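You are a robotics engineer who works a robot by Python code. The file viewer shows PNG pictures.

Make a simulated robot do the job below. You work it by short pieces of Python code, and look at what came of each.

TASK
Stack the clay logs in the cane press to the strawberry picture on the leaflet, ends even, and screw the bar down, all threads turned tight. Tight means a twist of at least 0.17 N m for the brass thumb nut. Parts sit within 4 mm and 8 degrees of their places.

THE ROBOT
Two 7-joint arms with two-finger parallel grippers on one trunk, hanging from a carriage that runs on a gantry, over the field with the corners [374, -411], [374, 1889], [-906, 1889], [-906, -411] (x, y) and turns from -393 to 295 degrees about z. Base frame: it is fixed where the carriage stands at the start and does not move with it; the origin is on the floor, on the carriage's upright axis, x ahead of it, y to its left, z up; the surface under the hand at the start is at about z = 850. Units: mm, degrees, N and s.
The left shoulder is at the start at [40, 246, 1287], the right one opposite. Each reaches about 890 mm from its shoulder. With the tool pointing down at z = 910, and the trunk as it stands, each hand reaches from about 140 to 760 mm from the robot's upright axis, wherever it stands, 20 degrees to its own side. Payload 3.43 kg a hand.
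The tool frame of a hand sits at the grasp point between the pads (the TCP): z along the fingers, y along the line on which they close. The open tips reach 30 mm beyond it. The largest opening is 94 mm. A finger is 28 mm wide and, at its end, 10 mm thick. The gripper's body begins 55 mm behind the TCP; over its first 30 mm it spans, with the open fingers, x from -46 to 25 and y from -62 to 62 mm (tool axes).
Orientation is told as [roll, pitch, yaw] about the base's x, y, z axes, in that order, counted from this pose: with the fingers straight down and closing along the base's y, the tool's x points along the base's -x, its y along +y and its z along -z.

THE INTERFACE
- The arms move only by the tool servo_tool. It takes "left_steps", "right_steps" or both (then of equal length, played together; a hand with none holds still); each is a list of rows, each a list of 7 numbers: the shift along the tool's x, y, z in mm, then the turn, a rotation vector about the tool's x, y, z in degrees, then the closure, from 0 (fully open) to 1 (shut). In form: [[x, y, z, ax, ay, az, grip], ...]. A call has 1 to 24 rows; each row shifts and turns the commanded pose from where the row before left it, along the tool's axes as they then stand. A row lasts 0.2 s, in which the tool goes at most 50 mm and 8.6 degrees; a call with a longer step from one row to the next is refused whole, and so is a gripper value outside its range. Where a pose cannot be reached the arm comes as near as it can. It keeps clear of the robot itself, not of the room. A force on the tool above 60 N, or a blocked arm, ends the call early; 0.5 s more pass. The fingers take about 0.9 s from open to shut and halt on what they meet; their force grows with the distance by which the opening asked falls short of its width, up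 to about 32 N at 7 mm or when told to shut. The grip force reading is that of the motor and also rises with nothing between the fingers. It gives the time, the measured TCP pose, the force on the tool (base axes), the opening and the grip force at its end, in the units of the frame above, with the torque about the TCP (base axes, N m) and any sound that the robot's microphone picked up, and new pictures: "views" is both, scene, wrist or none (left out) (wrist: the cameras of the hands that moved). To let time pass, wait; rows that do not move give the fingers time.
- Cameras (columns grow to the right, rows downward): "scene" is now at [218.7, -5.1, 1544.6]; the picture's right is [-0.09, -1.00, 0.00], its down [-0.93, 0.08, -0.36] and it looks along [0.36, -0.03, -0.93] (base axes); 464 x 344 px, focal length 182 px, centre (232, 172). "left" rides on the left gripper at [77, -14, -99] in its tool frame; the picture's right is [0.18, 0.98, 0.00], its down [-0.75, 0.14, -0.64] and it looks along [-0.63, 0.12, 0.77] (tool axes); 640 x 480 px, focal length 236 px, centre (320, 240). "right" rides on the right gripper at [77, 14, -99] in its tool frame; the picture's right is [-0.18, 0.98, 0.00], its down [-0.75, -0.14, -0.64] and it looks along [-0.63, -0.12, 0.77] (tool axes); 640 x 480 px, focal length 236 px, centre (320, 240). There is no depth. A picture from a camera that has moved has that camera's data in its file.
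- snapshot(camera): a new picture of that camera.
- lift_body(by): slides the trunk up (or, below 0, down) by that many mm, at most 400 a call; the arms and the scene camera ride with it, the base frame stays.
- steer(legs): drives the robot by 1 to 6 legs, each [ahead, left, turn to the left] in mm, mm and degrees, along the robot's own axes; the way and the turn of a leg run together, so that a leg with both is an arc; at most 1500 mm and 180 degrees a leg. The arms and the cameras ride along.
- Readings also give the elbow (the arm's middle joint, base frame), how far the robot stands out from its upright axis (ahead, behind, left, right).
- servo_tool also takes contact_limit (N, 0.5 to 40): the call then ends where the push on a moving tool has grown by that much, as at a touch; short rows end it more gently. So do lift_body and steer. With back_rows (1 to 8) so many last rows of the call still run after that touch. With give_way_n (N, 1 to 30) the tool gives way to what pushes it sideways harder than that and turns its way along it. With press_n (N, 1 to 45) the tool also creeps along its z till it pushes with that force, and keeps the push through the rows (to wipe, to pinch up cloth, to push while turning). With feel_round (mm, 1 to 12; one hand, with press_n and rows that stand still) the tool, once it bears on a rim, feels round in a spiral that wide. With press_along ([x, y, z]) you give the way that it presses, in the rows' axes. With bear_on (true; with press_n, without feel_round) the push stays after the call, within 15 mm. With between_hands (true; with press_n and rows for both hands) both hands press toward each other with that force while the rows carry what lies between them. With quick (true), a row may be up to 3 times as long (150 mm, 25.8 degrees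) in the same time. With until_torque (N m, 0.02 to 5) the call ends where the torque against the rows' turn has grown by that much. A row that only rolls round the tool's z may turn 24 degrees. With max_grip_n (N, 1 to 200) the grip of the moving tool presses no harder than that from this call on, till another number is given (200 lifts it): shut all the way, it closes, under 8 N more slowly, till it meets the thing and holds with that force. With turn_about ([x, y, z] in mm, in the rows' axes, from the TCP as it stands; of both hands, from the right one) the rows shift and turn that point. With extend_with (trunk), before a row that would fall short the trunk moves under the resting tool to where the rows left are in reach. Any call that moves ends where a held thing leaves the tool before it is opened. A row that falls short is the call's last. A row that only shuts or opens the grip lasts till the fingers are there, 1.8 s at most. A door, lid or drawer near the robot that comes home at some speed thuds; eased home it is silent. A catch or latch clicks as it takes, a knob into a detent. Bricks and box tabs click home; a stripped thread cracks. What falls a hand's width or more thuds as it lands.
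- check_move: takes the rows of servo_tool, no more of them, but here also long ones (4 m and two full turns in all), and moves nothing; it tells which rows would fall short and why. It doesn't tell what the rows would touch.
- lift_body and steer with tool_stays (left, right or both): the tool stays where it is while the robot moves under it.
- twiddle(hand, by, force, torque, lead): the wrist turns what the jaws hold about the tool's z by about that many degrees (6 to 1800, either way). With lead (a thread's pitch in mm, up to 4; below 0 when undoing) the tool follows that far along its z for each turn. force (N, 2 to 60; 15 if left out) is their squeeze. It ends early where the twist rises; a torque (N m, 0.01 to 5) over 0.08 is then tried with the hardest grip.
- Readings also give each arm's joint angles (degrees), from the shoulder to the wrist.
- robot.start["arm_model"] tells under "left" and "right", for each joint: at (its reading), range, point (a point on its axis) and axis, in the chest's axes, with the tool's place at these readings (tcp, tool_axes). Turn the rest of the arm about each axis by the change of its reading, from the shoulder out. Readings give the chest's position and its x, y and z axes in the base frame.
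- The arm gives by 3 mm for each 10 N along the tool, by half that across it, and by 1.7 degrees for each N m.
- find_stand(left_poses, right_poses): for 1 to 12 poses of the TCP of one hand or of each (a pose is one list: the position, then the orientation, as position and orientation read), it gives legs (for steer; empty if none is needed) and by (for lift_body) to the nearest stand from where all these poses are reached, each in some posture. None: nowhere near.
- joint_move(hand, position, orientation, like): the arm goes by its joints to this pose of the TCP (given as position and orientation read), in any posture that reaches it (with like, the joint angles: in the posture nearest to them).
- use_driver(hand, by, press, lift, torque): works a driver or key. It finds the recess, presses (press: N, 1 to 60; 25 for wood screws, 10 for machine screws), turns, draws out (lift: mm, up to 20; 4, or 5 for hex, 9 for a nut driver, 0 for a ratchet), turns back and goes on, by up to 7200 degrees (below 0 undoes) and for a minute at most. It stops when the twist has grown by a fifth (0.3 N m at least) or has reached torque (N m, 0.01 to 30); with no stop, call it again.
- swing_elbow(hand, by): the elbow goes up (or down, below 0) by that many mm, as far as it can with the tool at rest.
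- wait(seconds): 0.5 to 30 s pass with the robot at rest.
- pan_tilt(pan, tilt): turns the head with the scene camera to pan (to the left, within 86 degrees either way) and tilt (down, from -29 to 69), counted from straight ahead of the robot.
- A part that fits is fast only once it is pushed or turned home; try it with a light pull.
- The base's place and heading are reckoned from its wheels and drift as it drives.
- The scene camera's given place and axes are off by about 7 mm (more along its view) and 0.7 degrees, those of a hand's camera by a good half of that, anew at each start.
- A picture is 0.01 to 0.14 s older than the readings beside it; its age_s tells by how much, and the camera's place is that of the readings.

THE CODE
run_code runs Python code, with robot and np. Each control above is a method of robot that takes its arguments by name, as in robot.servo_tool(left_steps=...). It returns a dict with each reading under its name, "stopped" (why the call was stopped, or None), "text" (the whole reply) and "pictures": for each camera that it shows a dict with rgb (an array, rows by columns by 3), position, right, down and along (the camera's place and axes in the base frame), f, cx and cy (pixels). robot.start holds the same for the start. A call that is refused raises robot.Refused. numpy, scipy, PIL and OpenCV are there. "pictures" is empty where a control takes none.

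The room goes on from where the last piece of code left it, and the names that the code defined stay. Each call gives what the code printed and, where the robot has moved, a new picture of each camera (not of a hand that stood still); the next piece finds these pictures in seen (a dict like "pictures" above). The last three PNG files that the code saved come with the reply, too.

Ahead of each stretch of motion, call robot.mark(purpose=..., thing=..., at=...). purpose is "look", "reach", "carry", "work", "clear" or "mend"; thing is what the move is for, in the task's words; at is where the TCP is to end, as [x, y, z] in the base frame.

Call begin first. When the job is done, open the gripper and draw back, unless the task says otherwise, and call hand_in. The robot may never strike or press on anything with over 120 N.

Request:
begin()

```text
The code runs in /workdir/runs/start0.
clock: 0.0
left_position: [607.3, 207.1, 1208.8]
left_orientation: [0.0, -0.1, 0.0]
left_ft_force: [0.2, 0.3, 0.1]
left_moment: [0.03, 0.0, 0.01]
left_finger_gap: 94.1
left_finger_force: 0.0
left_joint angles: [124.4, 14.4, -127.4, 61.6, -83.6, 41.9, 128.3]
left_elbow: [326.5, 306.7, 1461.0]
right_position: [447.2, -292.7, 1127.4]
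right_orientation: [0.0, 0.1, 0.1]
right_ft_force: [0.3, -0.2, 0.6]
right_moment: [-0.02, 0.02, 0.01]
right_finger_gap: 94.2
right_finger_force: 0.1
right_joint angles: [-36.4, 138.9, 36.0, 115.3, -62.1, 28.4, 152.6]
right_elbow: [218.5, -455.9, 1486.5]
trunk travel left (down, up): [-600.0, 181.0]
robot x, y, heading: [0.1, -1.0, 0.2]
stands out: [661.0, 94.0, 391.0, 538.0]
chest position: [0.4, -0.2, 1286.9]
chest axes: [[1.0, 0.0, 0.0], [0.0, 1.0, 0.0], [0.0, 0.0, 1.0]]
head pan, tilt: [-4.9, 68.8]
at 0 s; pictures: scene, right, left
```

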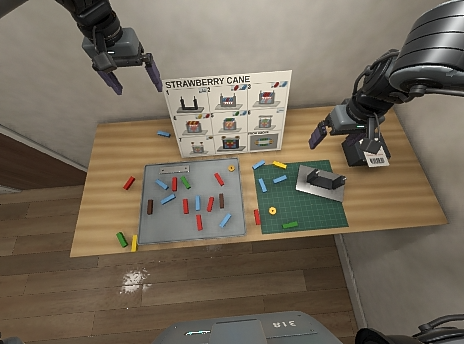

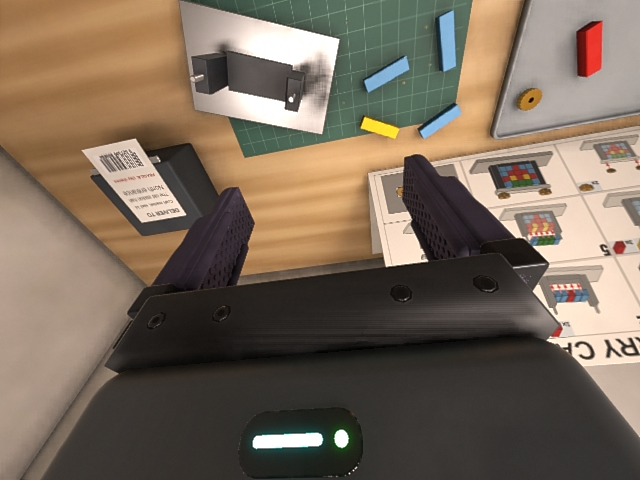

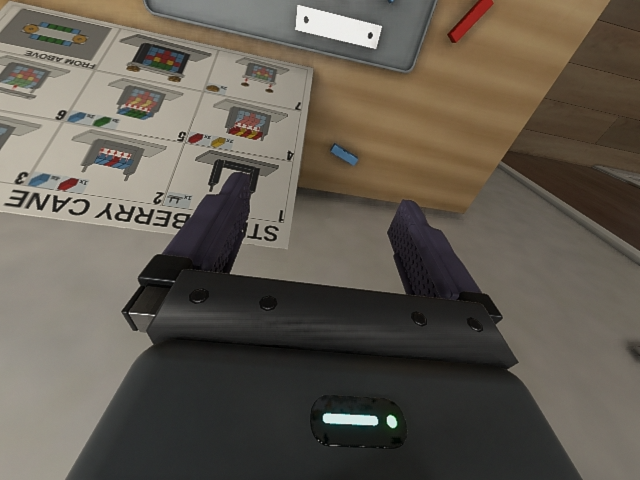

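```python
from PIL import Image
import cv2, json
S=robot.start
print(S.keys())
for k,p in S['pictures'].items():
    print(k,{a:(b if a!='rgb' else b.shape) for a,b in p.items()})
print(S['arm_model'])
def crop(p,box,scale,name,rot=0):
    im=Image.fromarray(np.asarray(p['rgb']).astype(np.uint8)).crop(box)
    im=im.resize((int(im.width*scale),int(im.height*scale)),Image.LANCZOS)
    if rot: im=im.rotate(rot,expand=True)
    im.save(name)
crop(S['pictures']['scene'],(100,60,400,260),5,'a.png')
crop(S['pictures']['left'],(0,0,330,260),4.5,'b.png',180)
crop(S['pictures']['right'],(340,100,640,380),4.5,'c.png',180)
```

```text
dict_keys(['stopped', 'text', 'clock', 'left_position', 'left_orientation', 'left_ft_force', 'left_moment', 'left_finger_gap', 'left_finger_force', 'left_joint angles', 'left_elbow', 'right_position', 'right_orientation', 'right_ft_force', 'right_moment', 'right_finger_gap', 'right_finger_force', 'right_joint angles', 'right_elbow', 'trunk travel left (down, up)', 'robot x, y, heading', 'stands out', 'chest position', 'chest axes', 'head pan, tilt', 'pictures', 'arm_model'])
scene {'position': array([ 218.7,   -5.1, 1544.6]), 'right': array([-0.0863, -0.9963,  0.    ]), 'down': array([-0.9286,  0.0804, -0.3624]), 'along': array([ 0.361 , -0.0313, -0.932 ]), 'f': 182.1, 'cx': 232.0, 'cy': 172.0, 'age_s': 0.029, 'rgb': (344, 464, 3)}
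right {'position': array([ 371.7, -278.1, 1225.7]), 'right': array([ 0.1846,  0.9828, -0.0015]), 'down': array([ 0.7547, -0.1408,  0.6408]), 'along': array([ 0.6296, -0.1195, -0.7677]), 'f': 235.5, 'cx': 320.0, 'cy': 240.0, 'age_s': 0.048, 'rgb': (480, 640, 3)}
left {'position': array([ 528.9,  194.1, 1308.8]), 'right': array([-0.1852,  0.9827, -0.001 ]), 'down': array([0.7526, 0.1425, 0.6429]), 'along': array([ 0.6319,  0.1184, -0.7659]), 'f': 235.5, 'cx': 320.0, 'cy': 240.0, 'age_s': 0.035, 'rgb': (480, 640, 3)}
{'left': {'at': [124.43, 14.37, -127.45, 61.56, -83.65, 41.86, 128.3], 'range': [[-66.0, 170.0], [-23.0, 147.0], [-147.0, 147.0], [2.0, 144.0], [-84.0, 84.0], [-115.0, 115.0], [-172.0, 172.0]], 'point': [[40.0, 173.2, 0.0], [40.0, 246.2, 0.0], [121.2, 271.4, 55.7], [326.5, 306.2, 173.4], [574.7, 166.6, 170.9], [607.0, 207.5, 112.7], [607.0, 207.5, 57.7]], 'axis': [[0.0, -1.0, 0.0], [-0.5653, 0.0, 0.8249], [-0.799, -0.2483, -0.5476], [0.3243, 0.589, -0.7402], [-0.4615, -0.5845, -0.6673], [-0.7848, 0.6198, -0.0001], [-0.0001, 0.0001, 1.0]], 'slides': [False, False, False, False, False, False, False], 'tcp': [607.0, 207.5, -77.3], 'tool_axes': [[-1.0, 0.0, -0.0001], [0.0, 1.0, -0.0001], [0.0001, -0.0001, -1.0]]}, 'right': {'at': [-36.36, 138.88, 35.97, 115.3, -62.09, 28.43, 152.57], 'range': [[-66.0, 170.0], [-23.0, 147.0], [-147.0, 147.0], [2.0, 144.0], [-84.0, 84.0], [-115.0, 115.0], [-172.0, 172.0]], 'point': [[40.0, -173.2, 0.0], [40.0, -246.2, 0.0], [85.4, -313.0, 61.7], [218.9, -455.2, 200.3], [414.6, -275.1, 98.6], [447.6, -292.3, 29.9], [447.6, -292.3, -25.1]], 'axis': [[0.0, -1.0, 0.0], [-0.8053, 0.0, 0.5929], [0.4466, -0.6577, 0.6066], [-0.1574, 0.6097, 0.7769], [0.7802, -0.4055, 0.4763], [0.4613, 0.8872, -0.0002], [0.0001, -0.0003, -1.0]], 'slides': [False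, False, False, False, False, False, False], 'tcp': [447.6, -292.3, -160.1], 'tool_axes': [[-1.0, 0.0006, -0.0001], [0.0006, 1.0, -0.0003], [0.0001, -0.0003, -1.0]]}}
at 0 s; pictures: a.png, b.png, c.png
```

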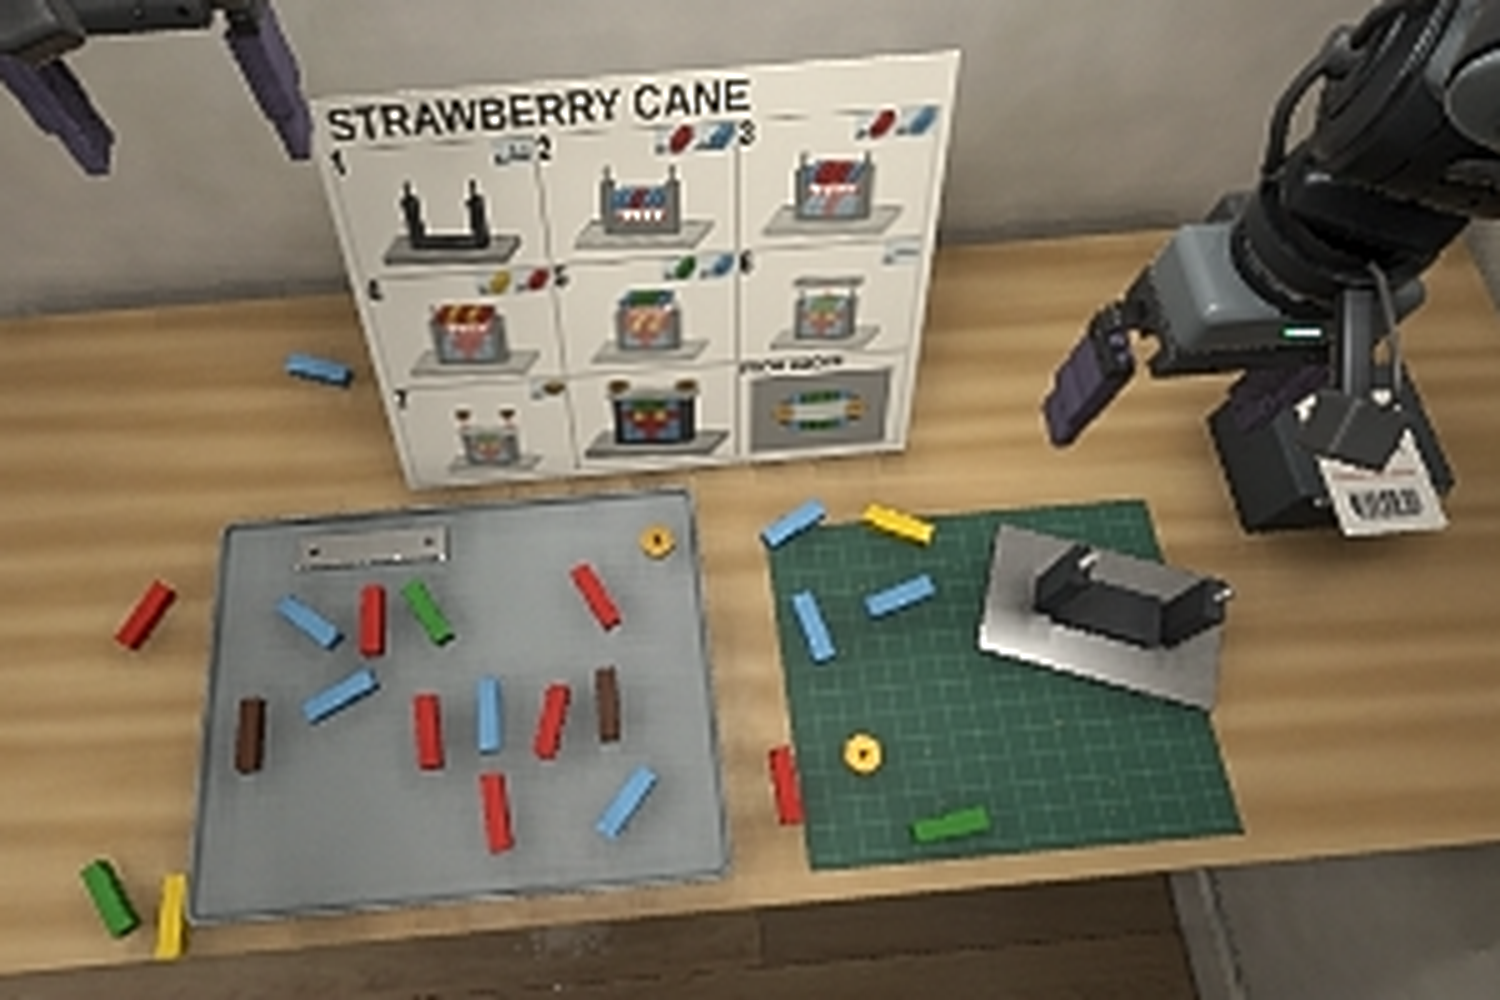

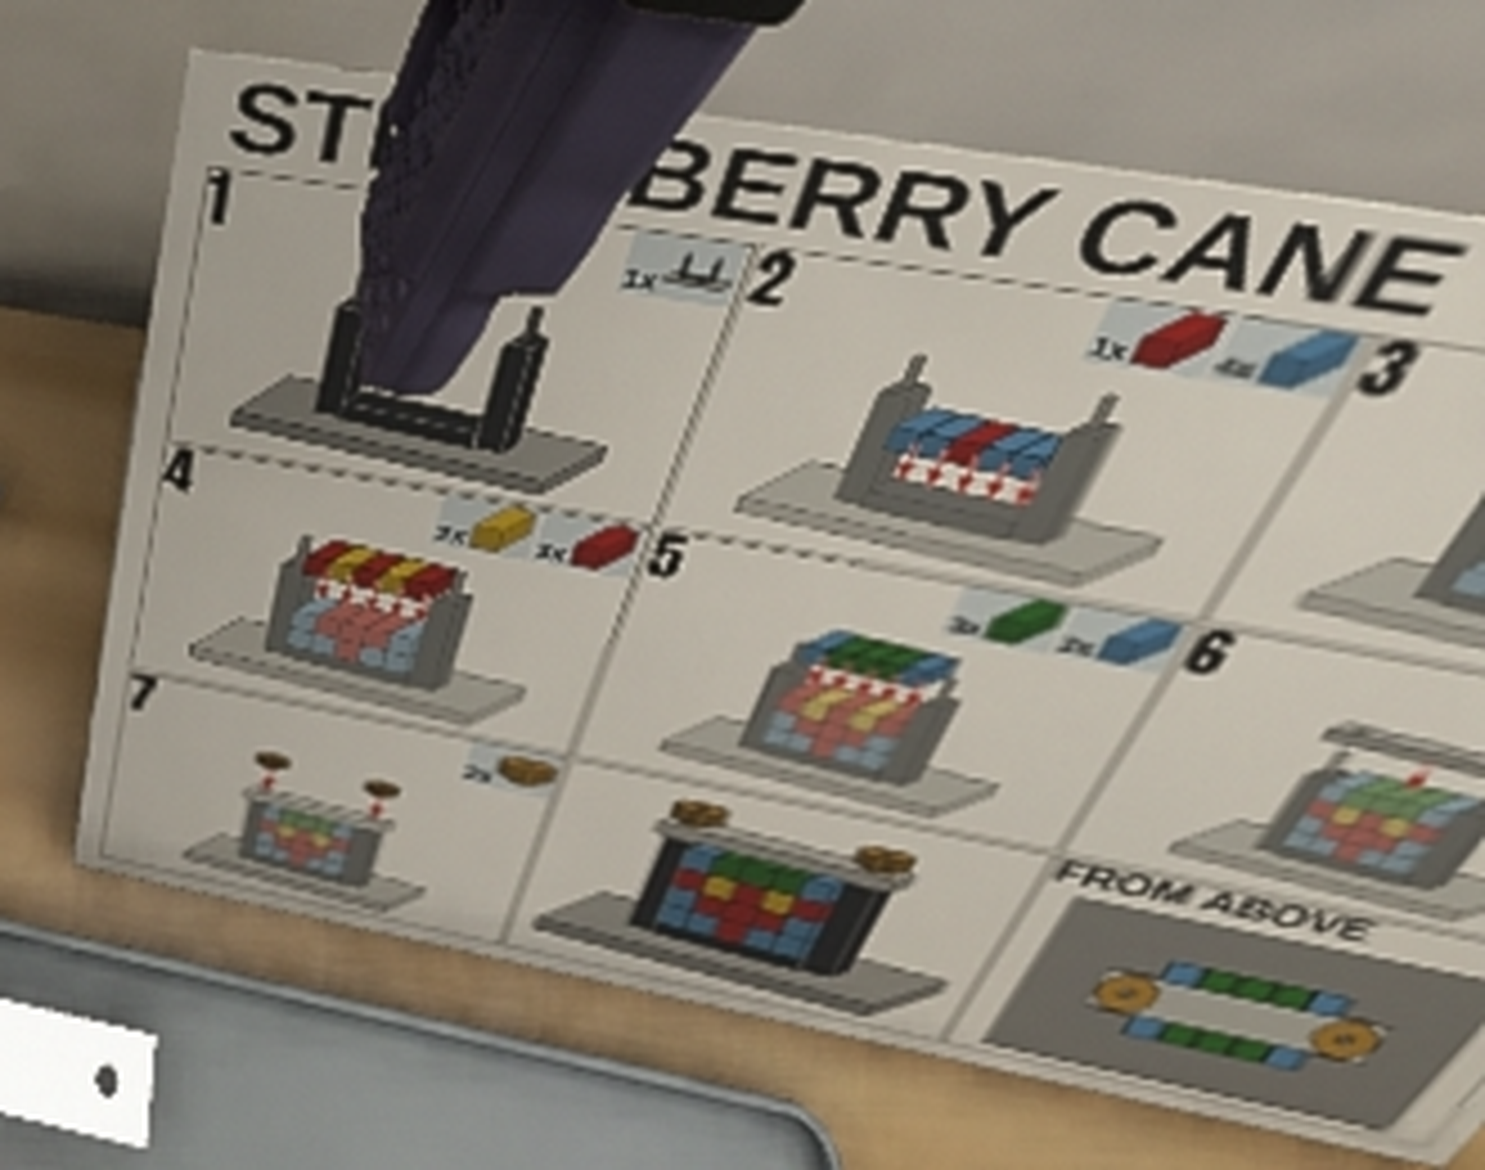

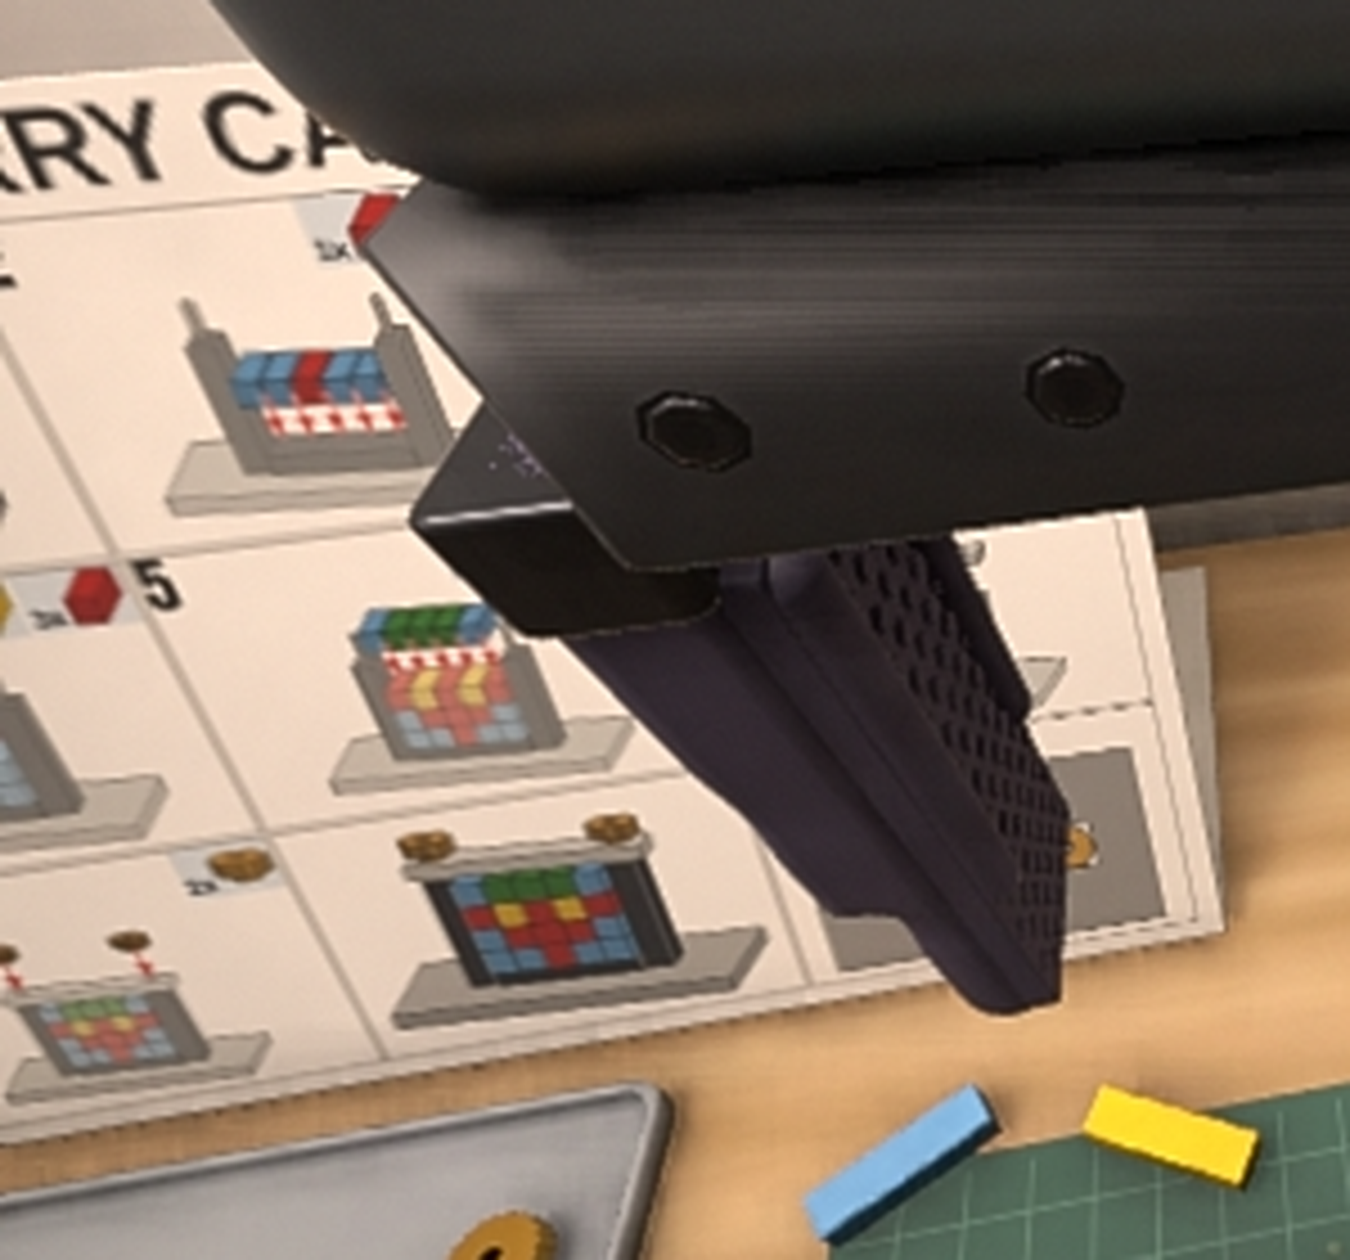

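```python
crop(S['pictures']['right'],(160,0,480,170),5,'a.png',0)
crop(S['pictures']['left'],(260,0,520,190),5,'b.png',0)
crop(S['pictures']['scene'],(240,140,360,240),12,'c.png',0)
```

```text
at 0 s; pictures: a.png, b.png, c.png
```

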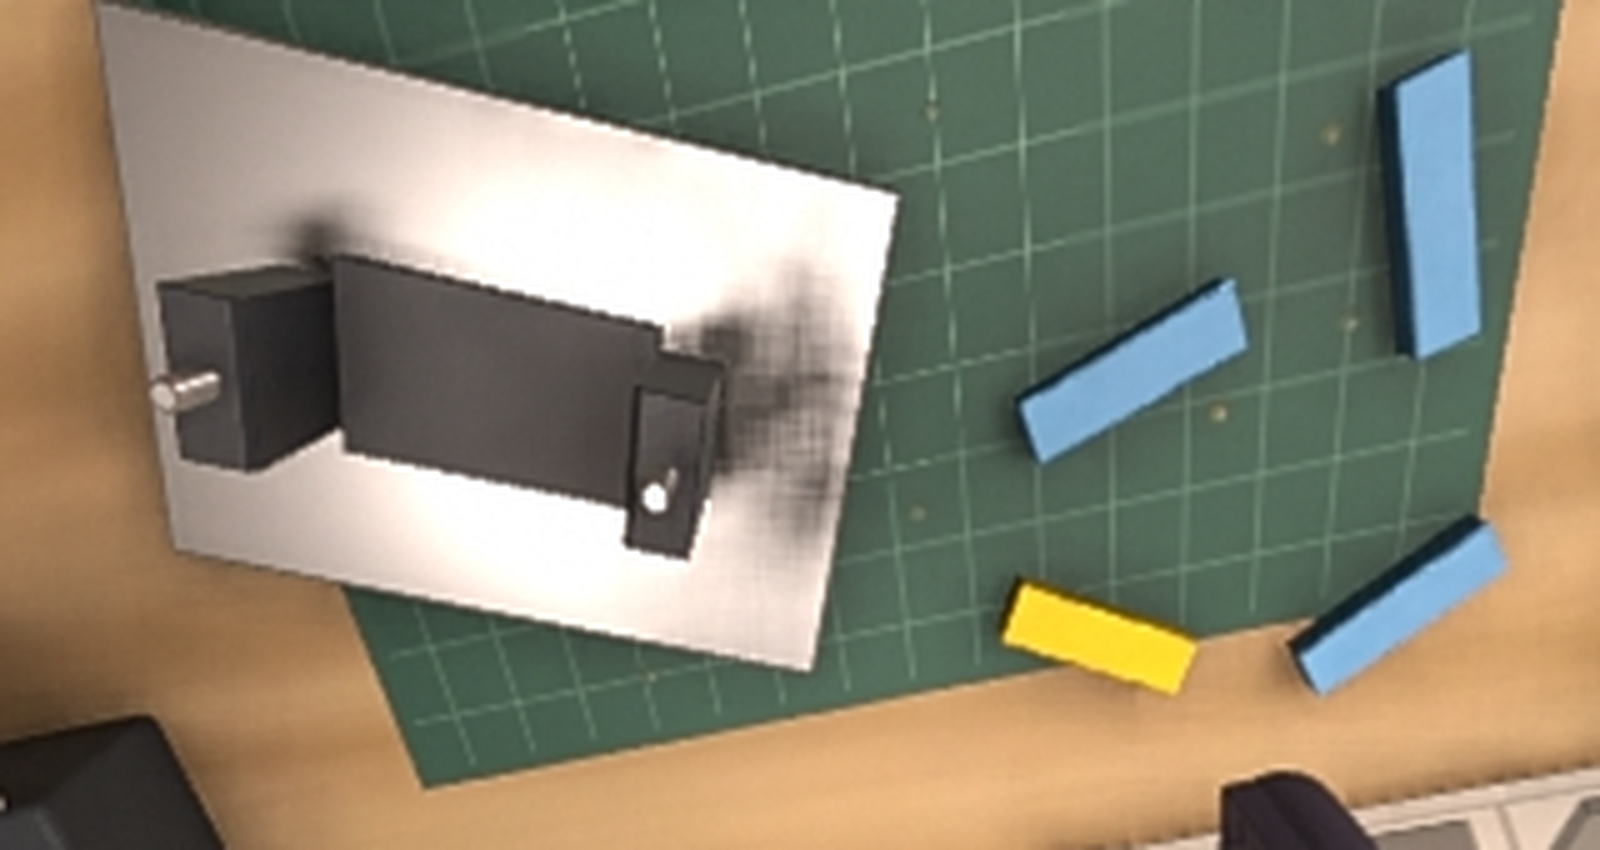

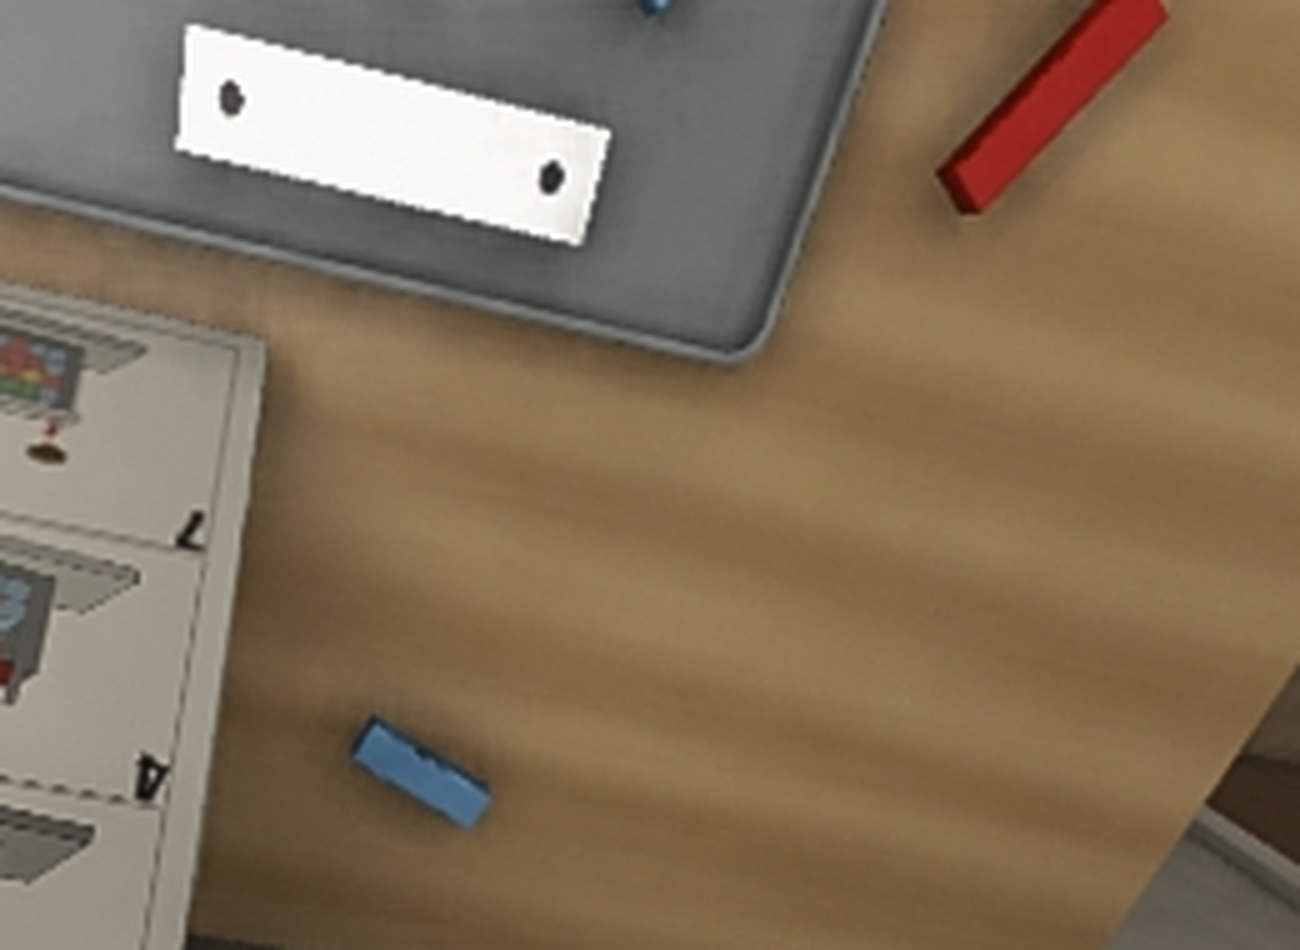

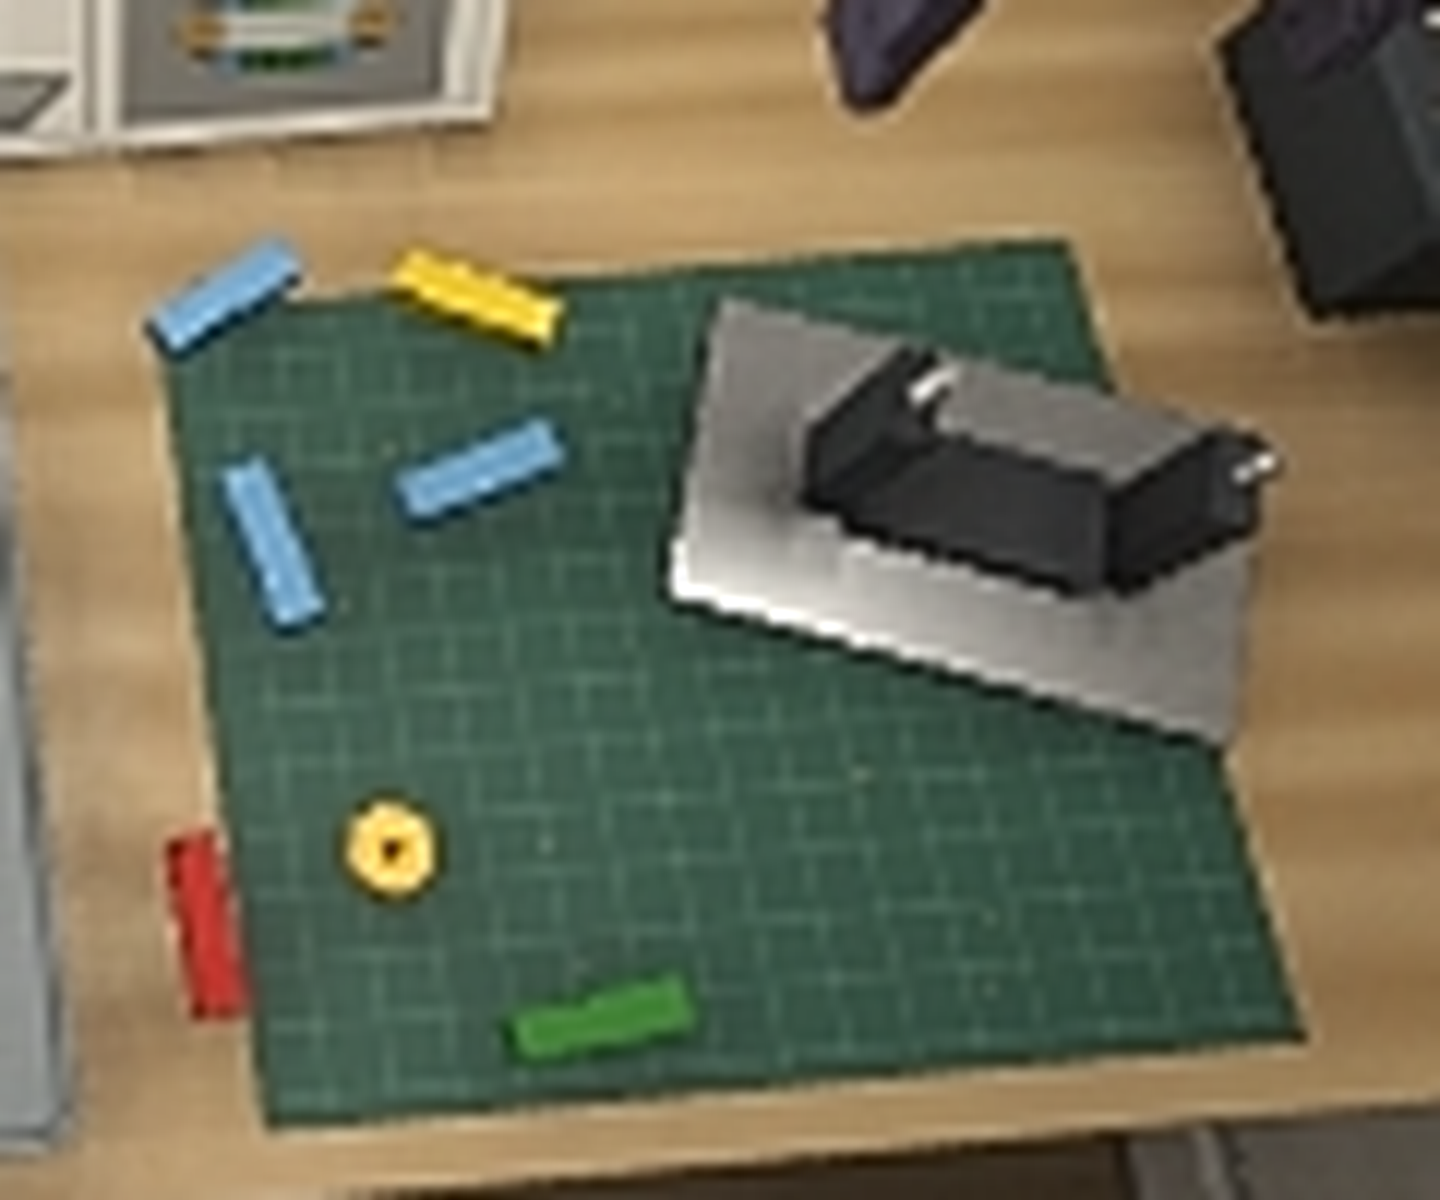

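```python
np.set_printoptions(precision=1,suppress=True,linewidth=160)
def ray(p,u,v):
    d=np.array(p['right'])*(u-p['cx'])/p['f']+np.array(p['down'])*(v-p['cy'])/p['f']+np.array(p['along'])
    return np.array(p['position'],float),d/np.linalg.norm(d)
def onz(p,u,v,z):
    o,d=ray(p,u,v); return o+d*(z-o[2])/d[2]
def proj(p,X):
    X=np.asarray(X,float)-np.array(p['position'])
    z=X@np.array(p['along'])
    return np.stack([p['cx']+p['f']*(X@np.array(p['right']))/z,p['cy']+p['f']*(X@np.array(p['down']))/z],-1)
def tri(obs):
    A=np.zeros((3,3));b=np.zeros(3)
    for p,u,v in obs:
        o,d=ray(p,u,v);M=np.eye(3)-np.outer(d,d);A+=M;b+=M@o
    X=np.linalg.solve(A,b)
    return X,[round(float(np.linalg.norm(np.cross(X-ray(p,u,v)[0],ray(p,u,v)[1]))),1) for p,u,v in obs]
P0=S['pictures'];sc=P0['scene'];rc=P0['right'];lc=P0['left']
R=lambda x,y:(rc,160+x/5,y/5)
C=lambda x,y:(sc,240+x/12,140+y/12)
Lf=lambda x,y:(lc,260+x/5,y/5)
A=lambda x,y:(sc,100+x/5,60+y/5)
for n,o in dict(plate_farleft=[R(812,670),C(722,297)],plate_nearleft=[R(900,193),C(668,592)],plate_nearright=[R(98,0),C(1232,748)],
  studL=[R(655,497),C(945,373)],studR=[R(165,395),C(1270,460)],mat_farright=[R(425,788),C(1068,240)],
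  yellow=[R(1102,638),C(478,295)],blue1=[R(1135,372),C(482,468)],blue2=[R(1437,205),C(272,540)],blue3=[R(1400,612),C(225,293)],
  holeL=[Lf(552,177),A(314,551)],holeR=[Lf(231,97),A(430,541)],farblue=[Lf(423,775),A(320,368)]).items():
    print(n,tri(o))
for z in (866,):
    for pts in ([(1018,403),(1228,280),(1248,347),(1042,464)],[(1395,88),(1468,50),(1481,332),(1418,360)],[(1022,582),(1198,645),(1177,695),(1003,638)]):
        Q=np.array([onz(*R(*q),z) for q in pts]);print(Q,np.linalg.norm(Q-np.roll(Q,1,0),axis=1))
```

```text
plate_farleft (array([ 466.9, -290.3,  904.9]), [6.6, 6.6])
plate_nearleft (array([ 375.8, -255. ,  901.3]), [4.8, 4.8])
plate_nearright (array([ 316.7, -402. ,  912.8]), [0.0, 0.0])
studL (array([ 407.5, -307.9,  991.9]), [4.5, 4.5])
studR (array([ 375. , -378.3, 1005. ]), [1.2, 1.2])
mat_farright (array([ 467.9, -390.3,  930.8]), [5.3, 5.3])
yellow (array([ 476.2, -215. ,  897.3]), [7.5, 7.5])
blue1 (array([ 418.6, -206.1,  899.1]), [6.7, 6.7])
blue2 (array([ 402.3, -139.3,  891.2]), [7.7, 7.7])
blue3 (array([ 487.5, -135.5,  887.7]), [7.9, 7.9])
holeL (array([511.4, 255.9, 864.5]), [7.5, 7.5])
holeR (array([512.5, 163.6, 859.8]), [7.8, 7.8])
farblue (array([688.7, 263.5, 854.9]), [9.0, 9.0])
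[[ 417.5 -230.9  866. ]
 [ 402.  -179.5  866. ]
 [ 416.4 -174.1  866. ]
 [ 432.  -225.6  866. ]] [15.4 53.6 15.3 53.8]
[[ 374.4 -144.5  866. ]
 [ 371.  -129.6  866. ]
 [ 423.9 -117.9  866. ]
 [ 426.9 -132.3  866. ]] [53.9 15.3 54.2 14.7]
[[ 459.1 -232.6  866. ]
 [ 484.7 -184.3  866. ]
 [ 497.6 -190.   866. ]
 [ 472.6 -238.9  866. ]] [14.9 54.7 14.1 54.9]
at 0 s; pictures: none, as the robot has not moved
```

```python
from scipy.spatial.transform import Rotation as Rot
R0=np.diag([-1.,1.,-1.])
def Rof(o): return Rot.from_euler('xyz',o,degrees=True).as_matrix()@R0
def pose(r,h): return np.array(r[h+'_position'],float),Rof(r[h+'_orientation'])
def show(p,box,scale,name,pts=(),lines=(),grid=0):
    im=np.asarray(p['rgb']).astype(np.uint8)
    im=np.array(Image.fromarray(im).crop(box).resize((int((box[2]-box[0])*scale),int((box[3]-box[1])*scale)),Image.BICUBIC))
    T=lambda q:(int(round((q[0]-box[0])*scale)),int(round((q[1]-box[1])*scale)))
    if grid:
        for u in range(-(-box[0]//grid)*grid,box[2],grid):
            cv2.line(im,T((u,box[1])),(T((u,0))[0],12),(255,255,0),1);cv2.putText(im,str(u),(T((u,0))[0]+2,24),0,0.45,(255,255,0),1)
        for v in range(-(-box[1]//grid)*grid,box[3],grid):
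            cv2.line(im,T((box[0],v)),(12,T((0,v))[1]),(255,255,0),1);cv2.putText(im,str(v),(14,T((0,v))[1]+4),0,0.45,(255,255,0),1)
    for q in pts: cv2.circle(im,T(q),3,(255,0,255),-1)
    for a,b in lines: cv2.line(im,T(a),T(b),(0,255,255),1,cv2.LINE_AA)
    Image.fromarray(im).save(name)
tips=np.array([[x,y,z] for x in(-14,14) for y in(-57,-47,47,57) for z in (30,)],float)
for h,n in(('right','a.png'),('left','b.png')):
    t,Rm=pose(S,h);p=P0[h]
    print(h,np.round(Rm.T@(p['position']-t),2).tolist(),[np.round(Rm.T@p[k],4).tolist() for k in('right','down','along')])
    show(p,(130,130,550,330),3.8,n,pts=proj(p,t+tips@Rm.T))
pts=[]
for h in('right','left'):
    t,Rm=pose(S,h);pts+=list(proj(sc,t+tips@Rm.T))+[proj(sc,t)]
show(sc,(70,20,400,180),4.8,'c.png',pts=pts)
```

```text
right [75.65, 14.73, -98.17] [[-0.1863, 0.9825, 0.0012], [-0.7533, -0.1421, -0.6421], [-0.6307, -0.1206, 0.7666]]
left [78.23, -13.0, -100.14] [[0.1852, 0.9827, 0.0007], [-0.7537, 0.1425, -0.6416], [-0.6306, 0.1184, 0.767]]
at 0 s; pictures: a.png, b.png, c.png
```

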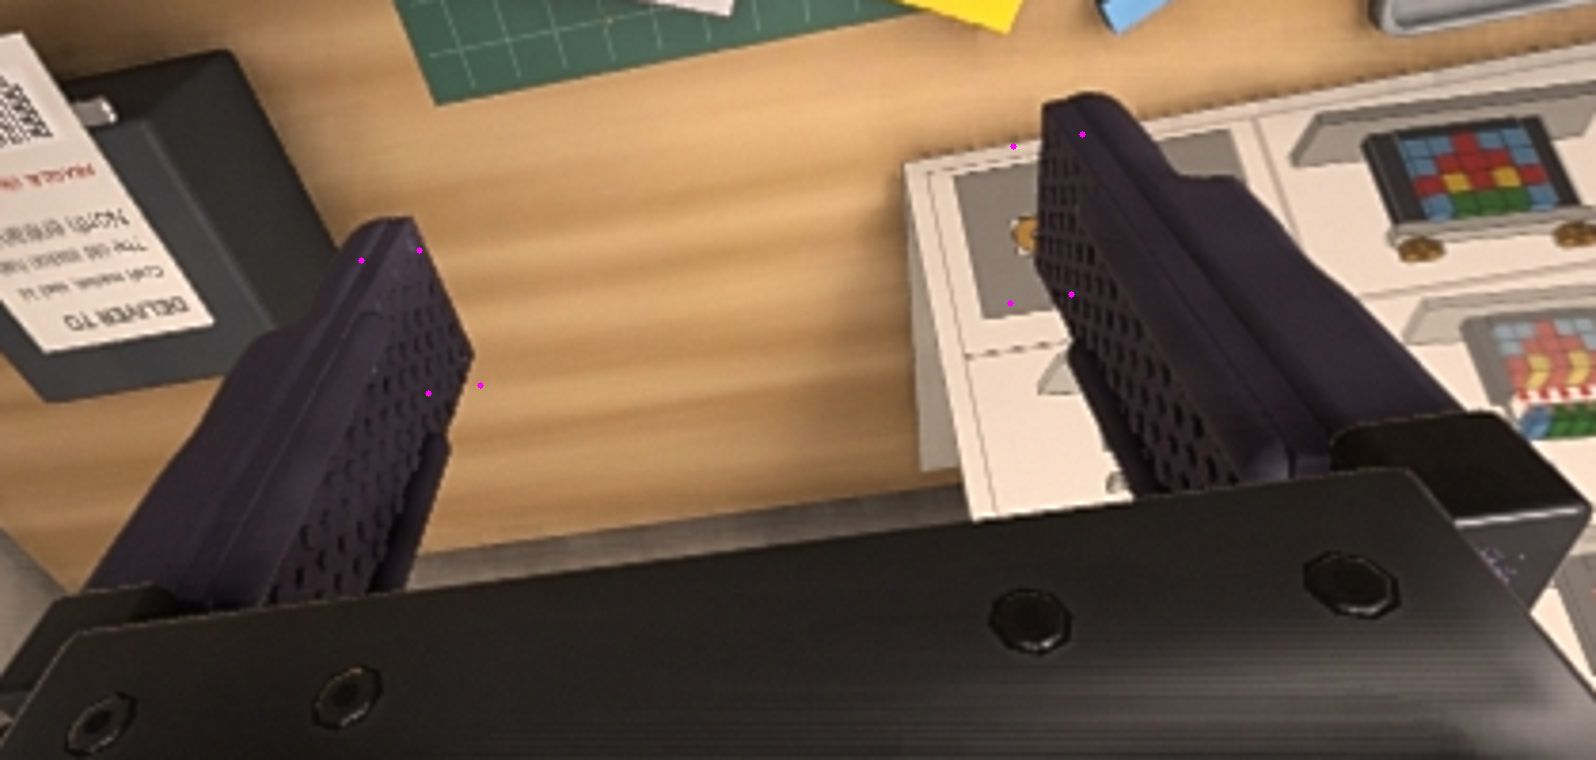

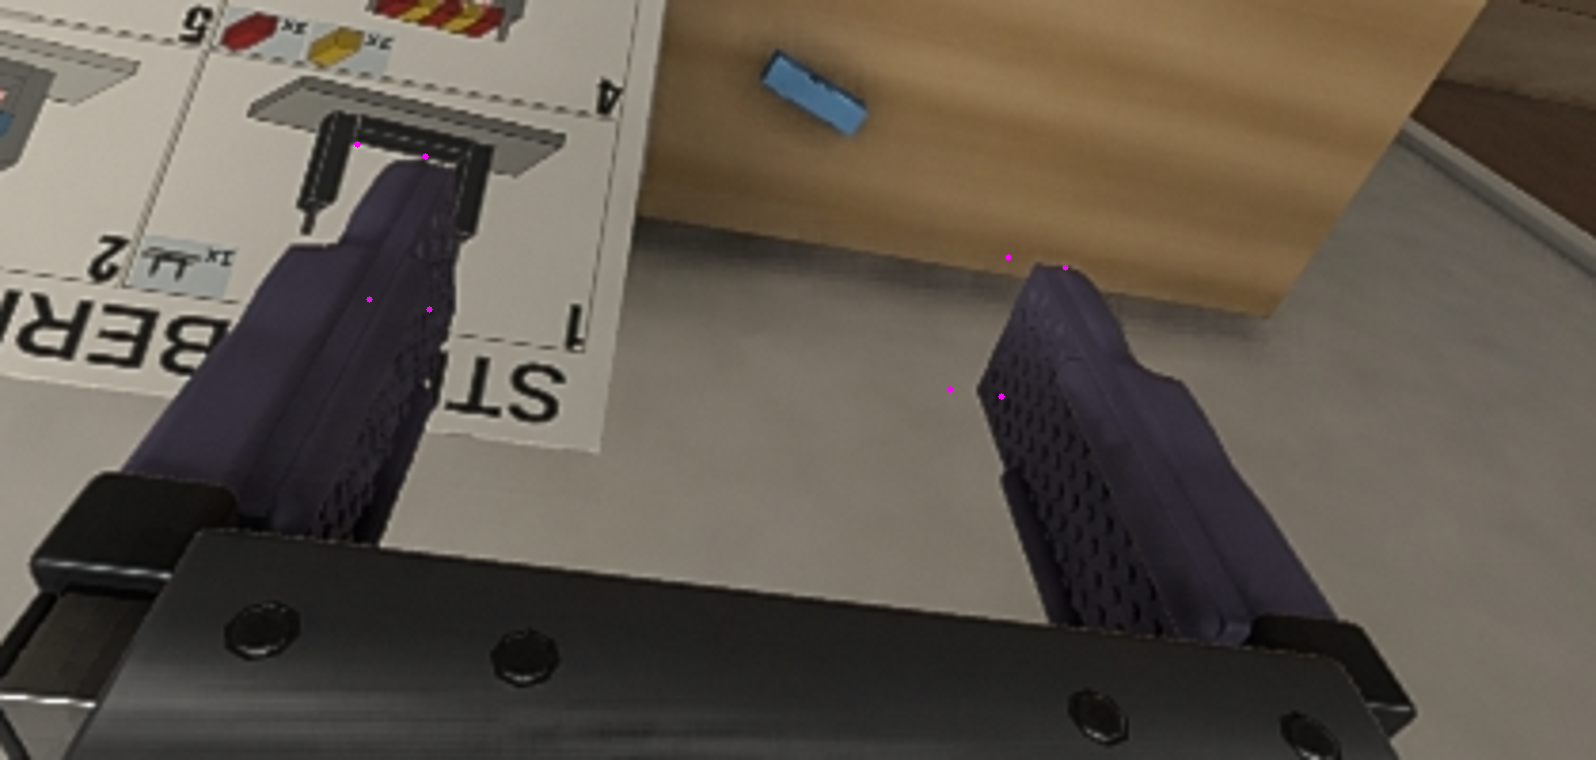

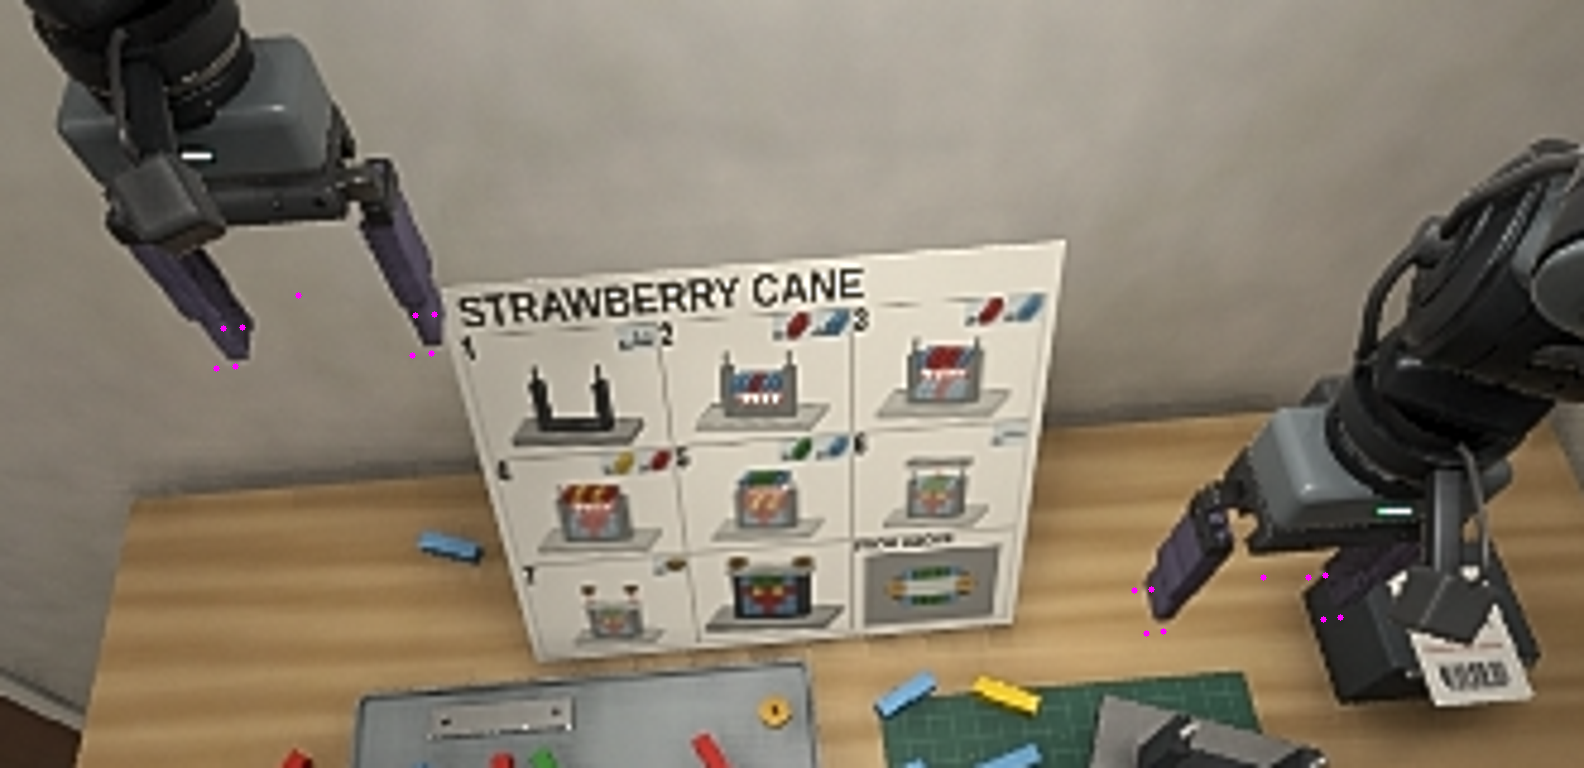

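```python
from scipy.optimize import least_squares
from scipy import ndimage as ndi
def edgepts(p,a,b,n=40,w=3.0,chan=None):
    im=np.asarray(p['rgb']).astype(float)
    a=np.array(a,float);b=np.array(b,float);d=(b-a)/np.linalg.norm(b-a);nn=np.array([-d[1],d[0]])
    s=np.arange(-w,w+.01,.1);out=[]
    for t in np.linspace(0,1,n):
        c=a+(b-a)*t
        pr=0
        for e in(-1,0,1):
            q=c[None]+s[:,None]*nn+e*d-0.5
            pr=pr+np.stack([ndi.map_coordinates(im[...,k],[q[:,1],q[:,0]],order=1,mode='nearest') for k in range(3)],-1)
        g=np.linalg.norm(ndi.gaussian_filter1d(pr,5,axis=0,order=1,mode='nearest'),axis=1)
        i=np.argmax(g);lo=max(0,i-10);hi=i+11
        ww=np.clip(g[lo:hi]-0.5*g[i],0,None)
        out.append(c+nn*(s[lo:hi]@ww/ww.sum()))
    return np.array(out)
def bend(E):
    c=E.mean(0);u,s,vt=np.linalg.svd(E-c);t=(E-c)@vt[0];r=(E-c)@vt[1]
    k=np.polyfit(t/np.abs(t).max(),r,2);return np.round(k,2).tolist(),round(float(np.std(r-np.polyval(k,t/np.abs(t).max()))),2)
print('scene table front',bend(edgepts(sc,(75,256),(442,224),60,2.5)))
print('left leaflet edge',bend(edgepts(lc,(313,72),(289,245),40,2.5)))
print('left leaflet bottom',bend(edgepts(lc,(10,3),(305,66),40,2.5)))
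print('left table edge',bend(edgepts(lc,(606,4),(466,210),40,2.5)))
print('right table edge',bend(edgepts(rc,(3,152),(140,280),40,2.5)))
show(rc,(0,0,640,300),2.5,'a.png',grid=20)
show(lc,(0,0,640,300),2.5,'b.png',grid=20)
show(sc,(60,100,460,270),4,'c.png',grid=20)
```

```text
scene table front ([-0.04, 0.0, 0.01], 0.17)
left leaflet edge ([-0.45, 0.0, 0.16], 0.11)
left leaflet bottom ([-0.16, 0.0, 0.06], 0.09)
left table edge ([-0.12, 0.0, 0.04], 0.07)
right table edge ([-2.29, -0.0, 0.8], 0.94)
at 0 s; pictures: a.png, b.png, c.png
```

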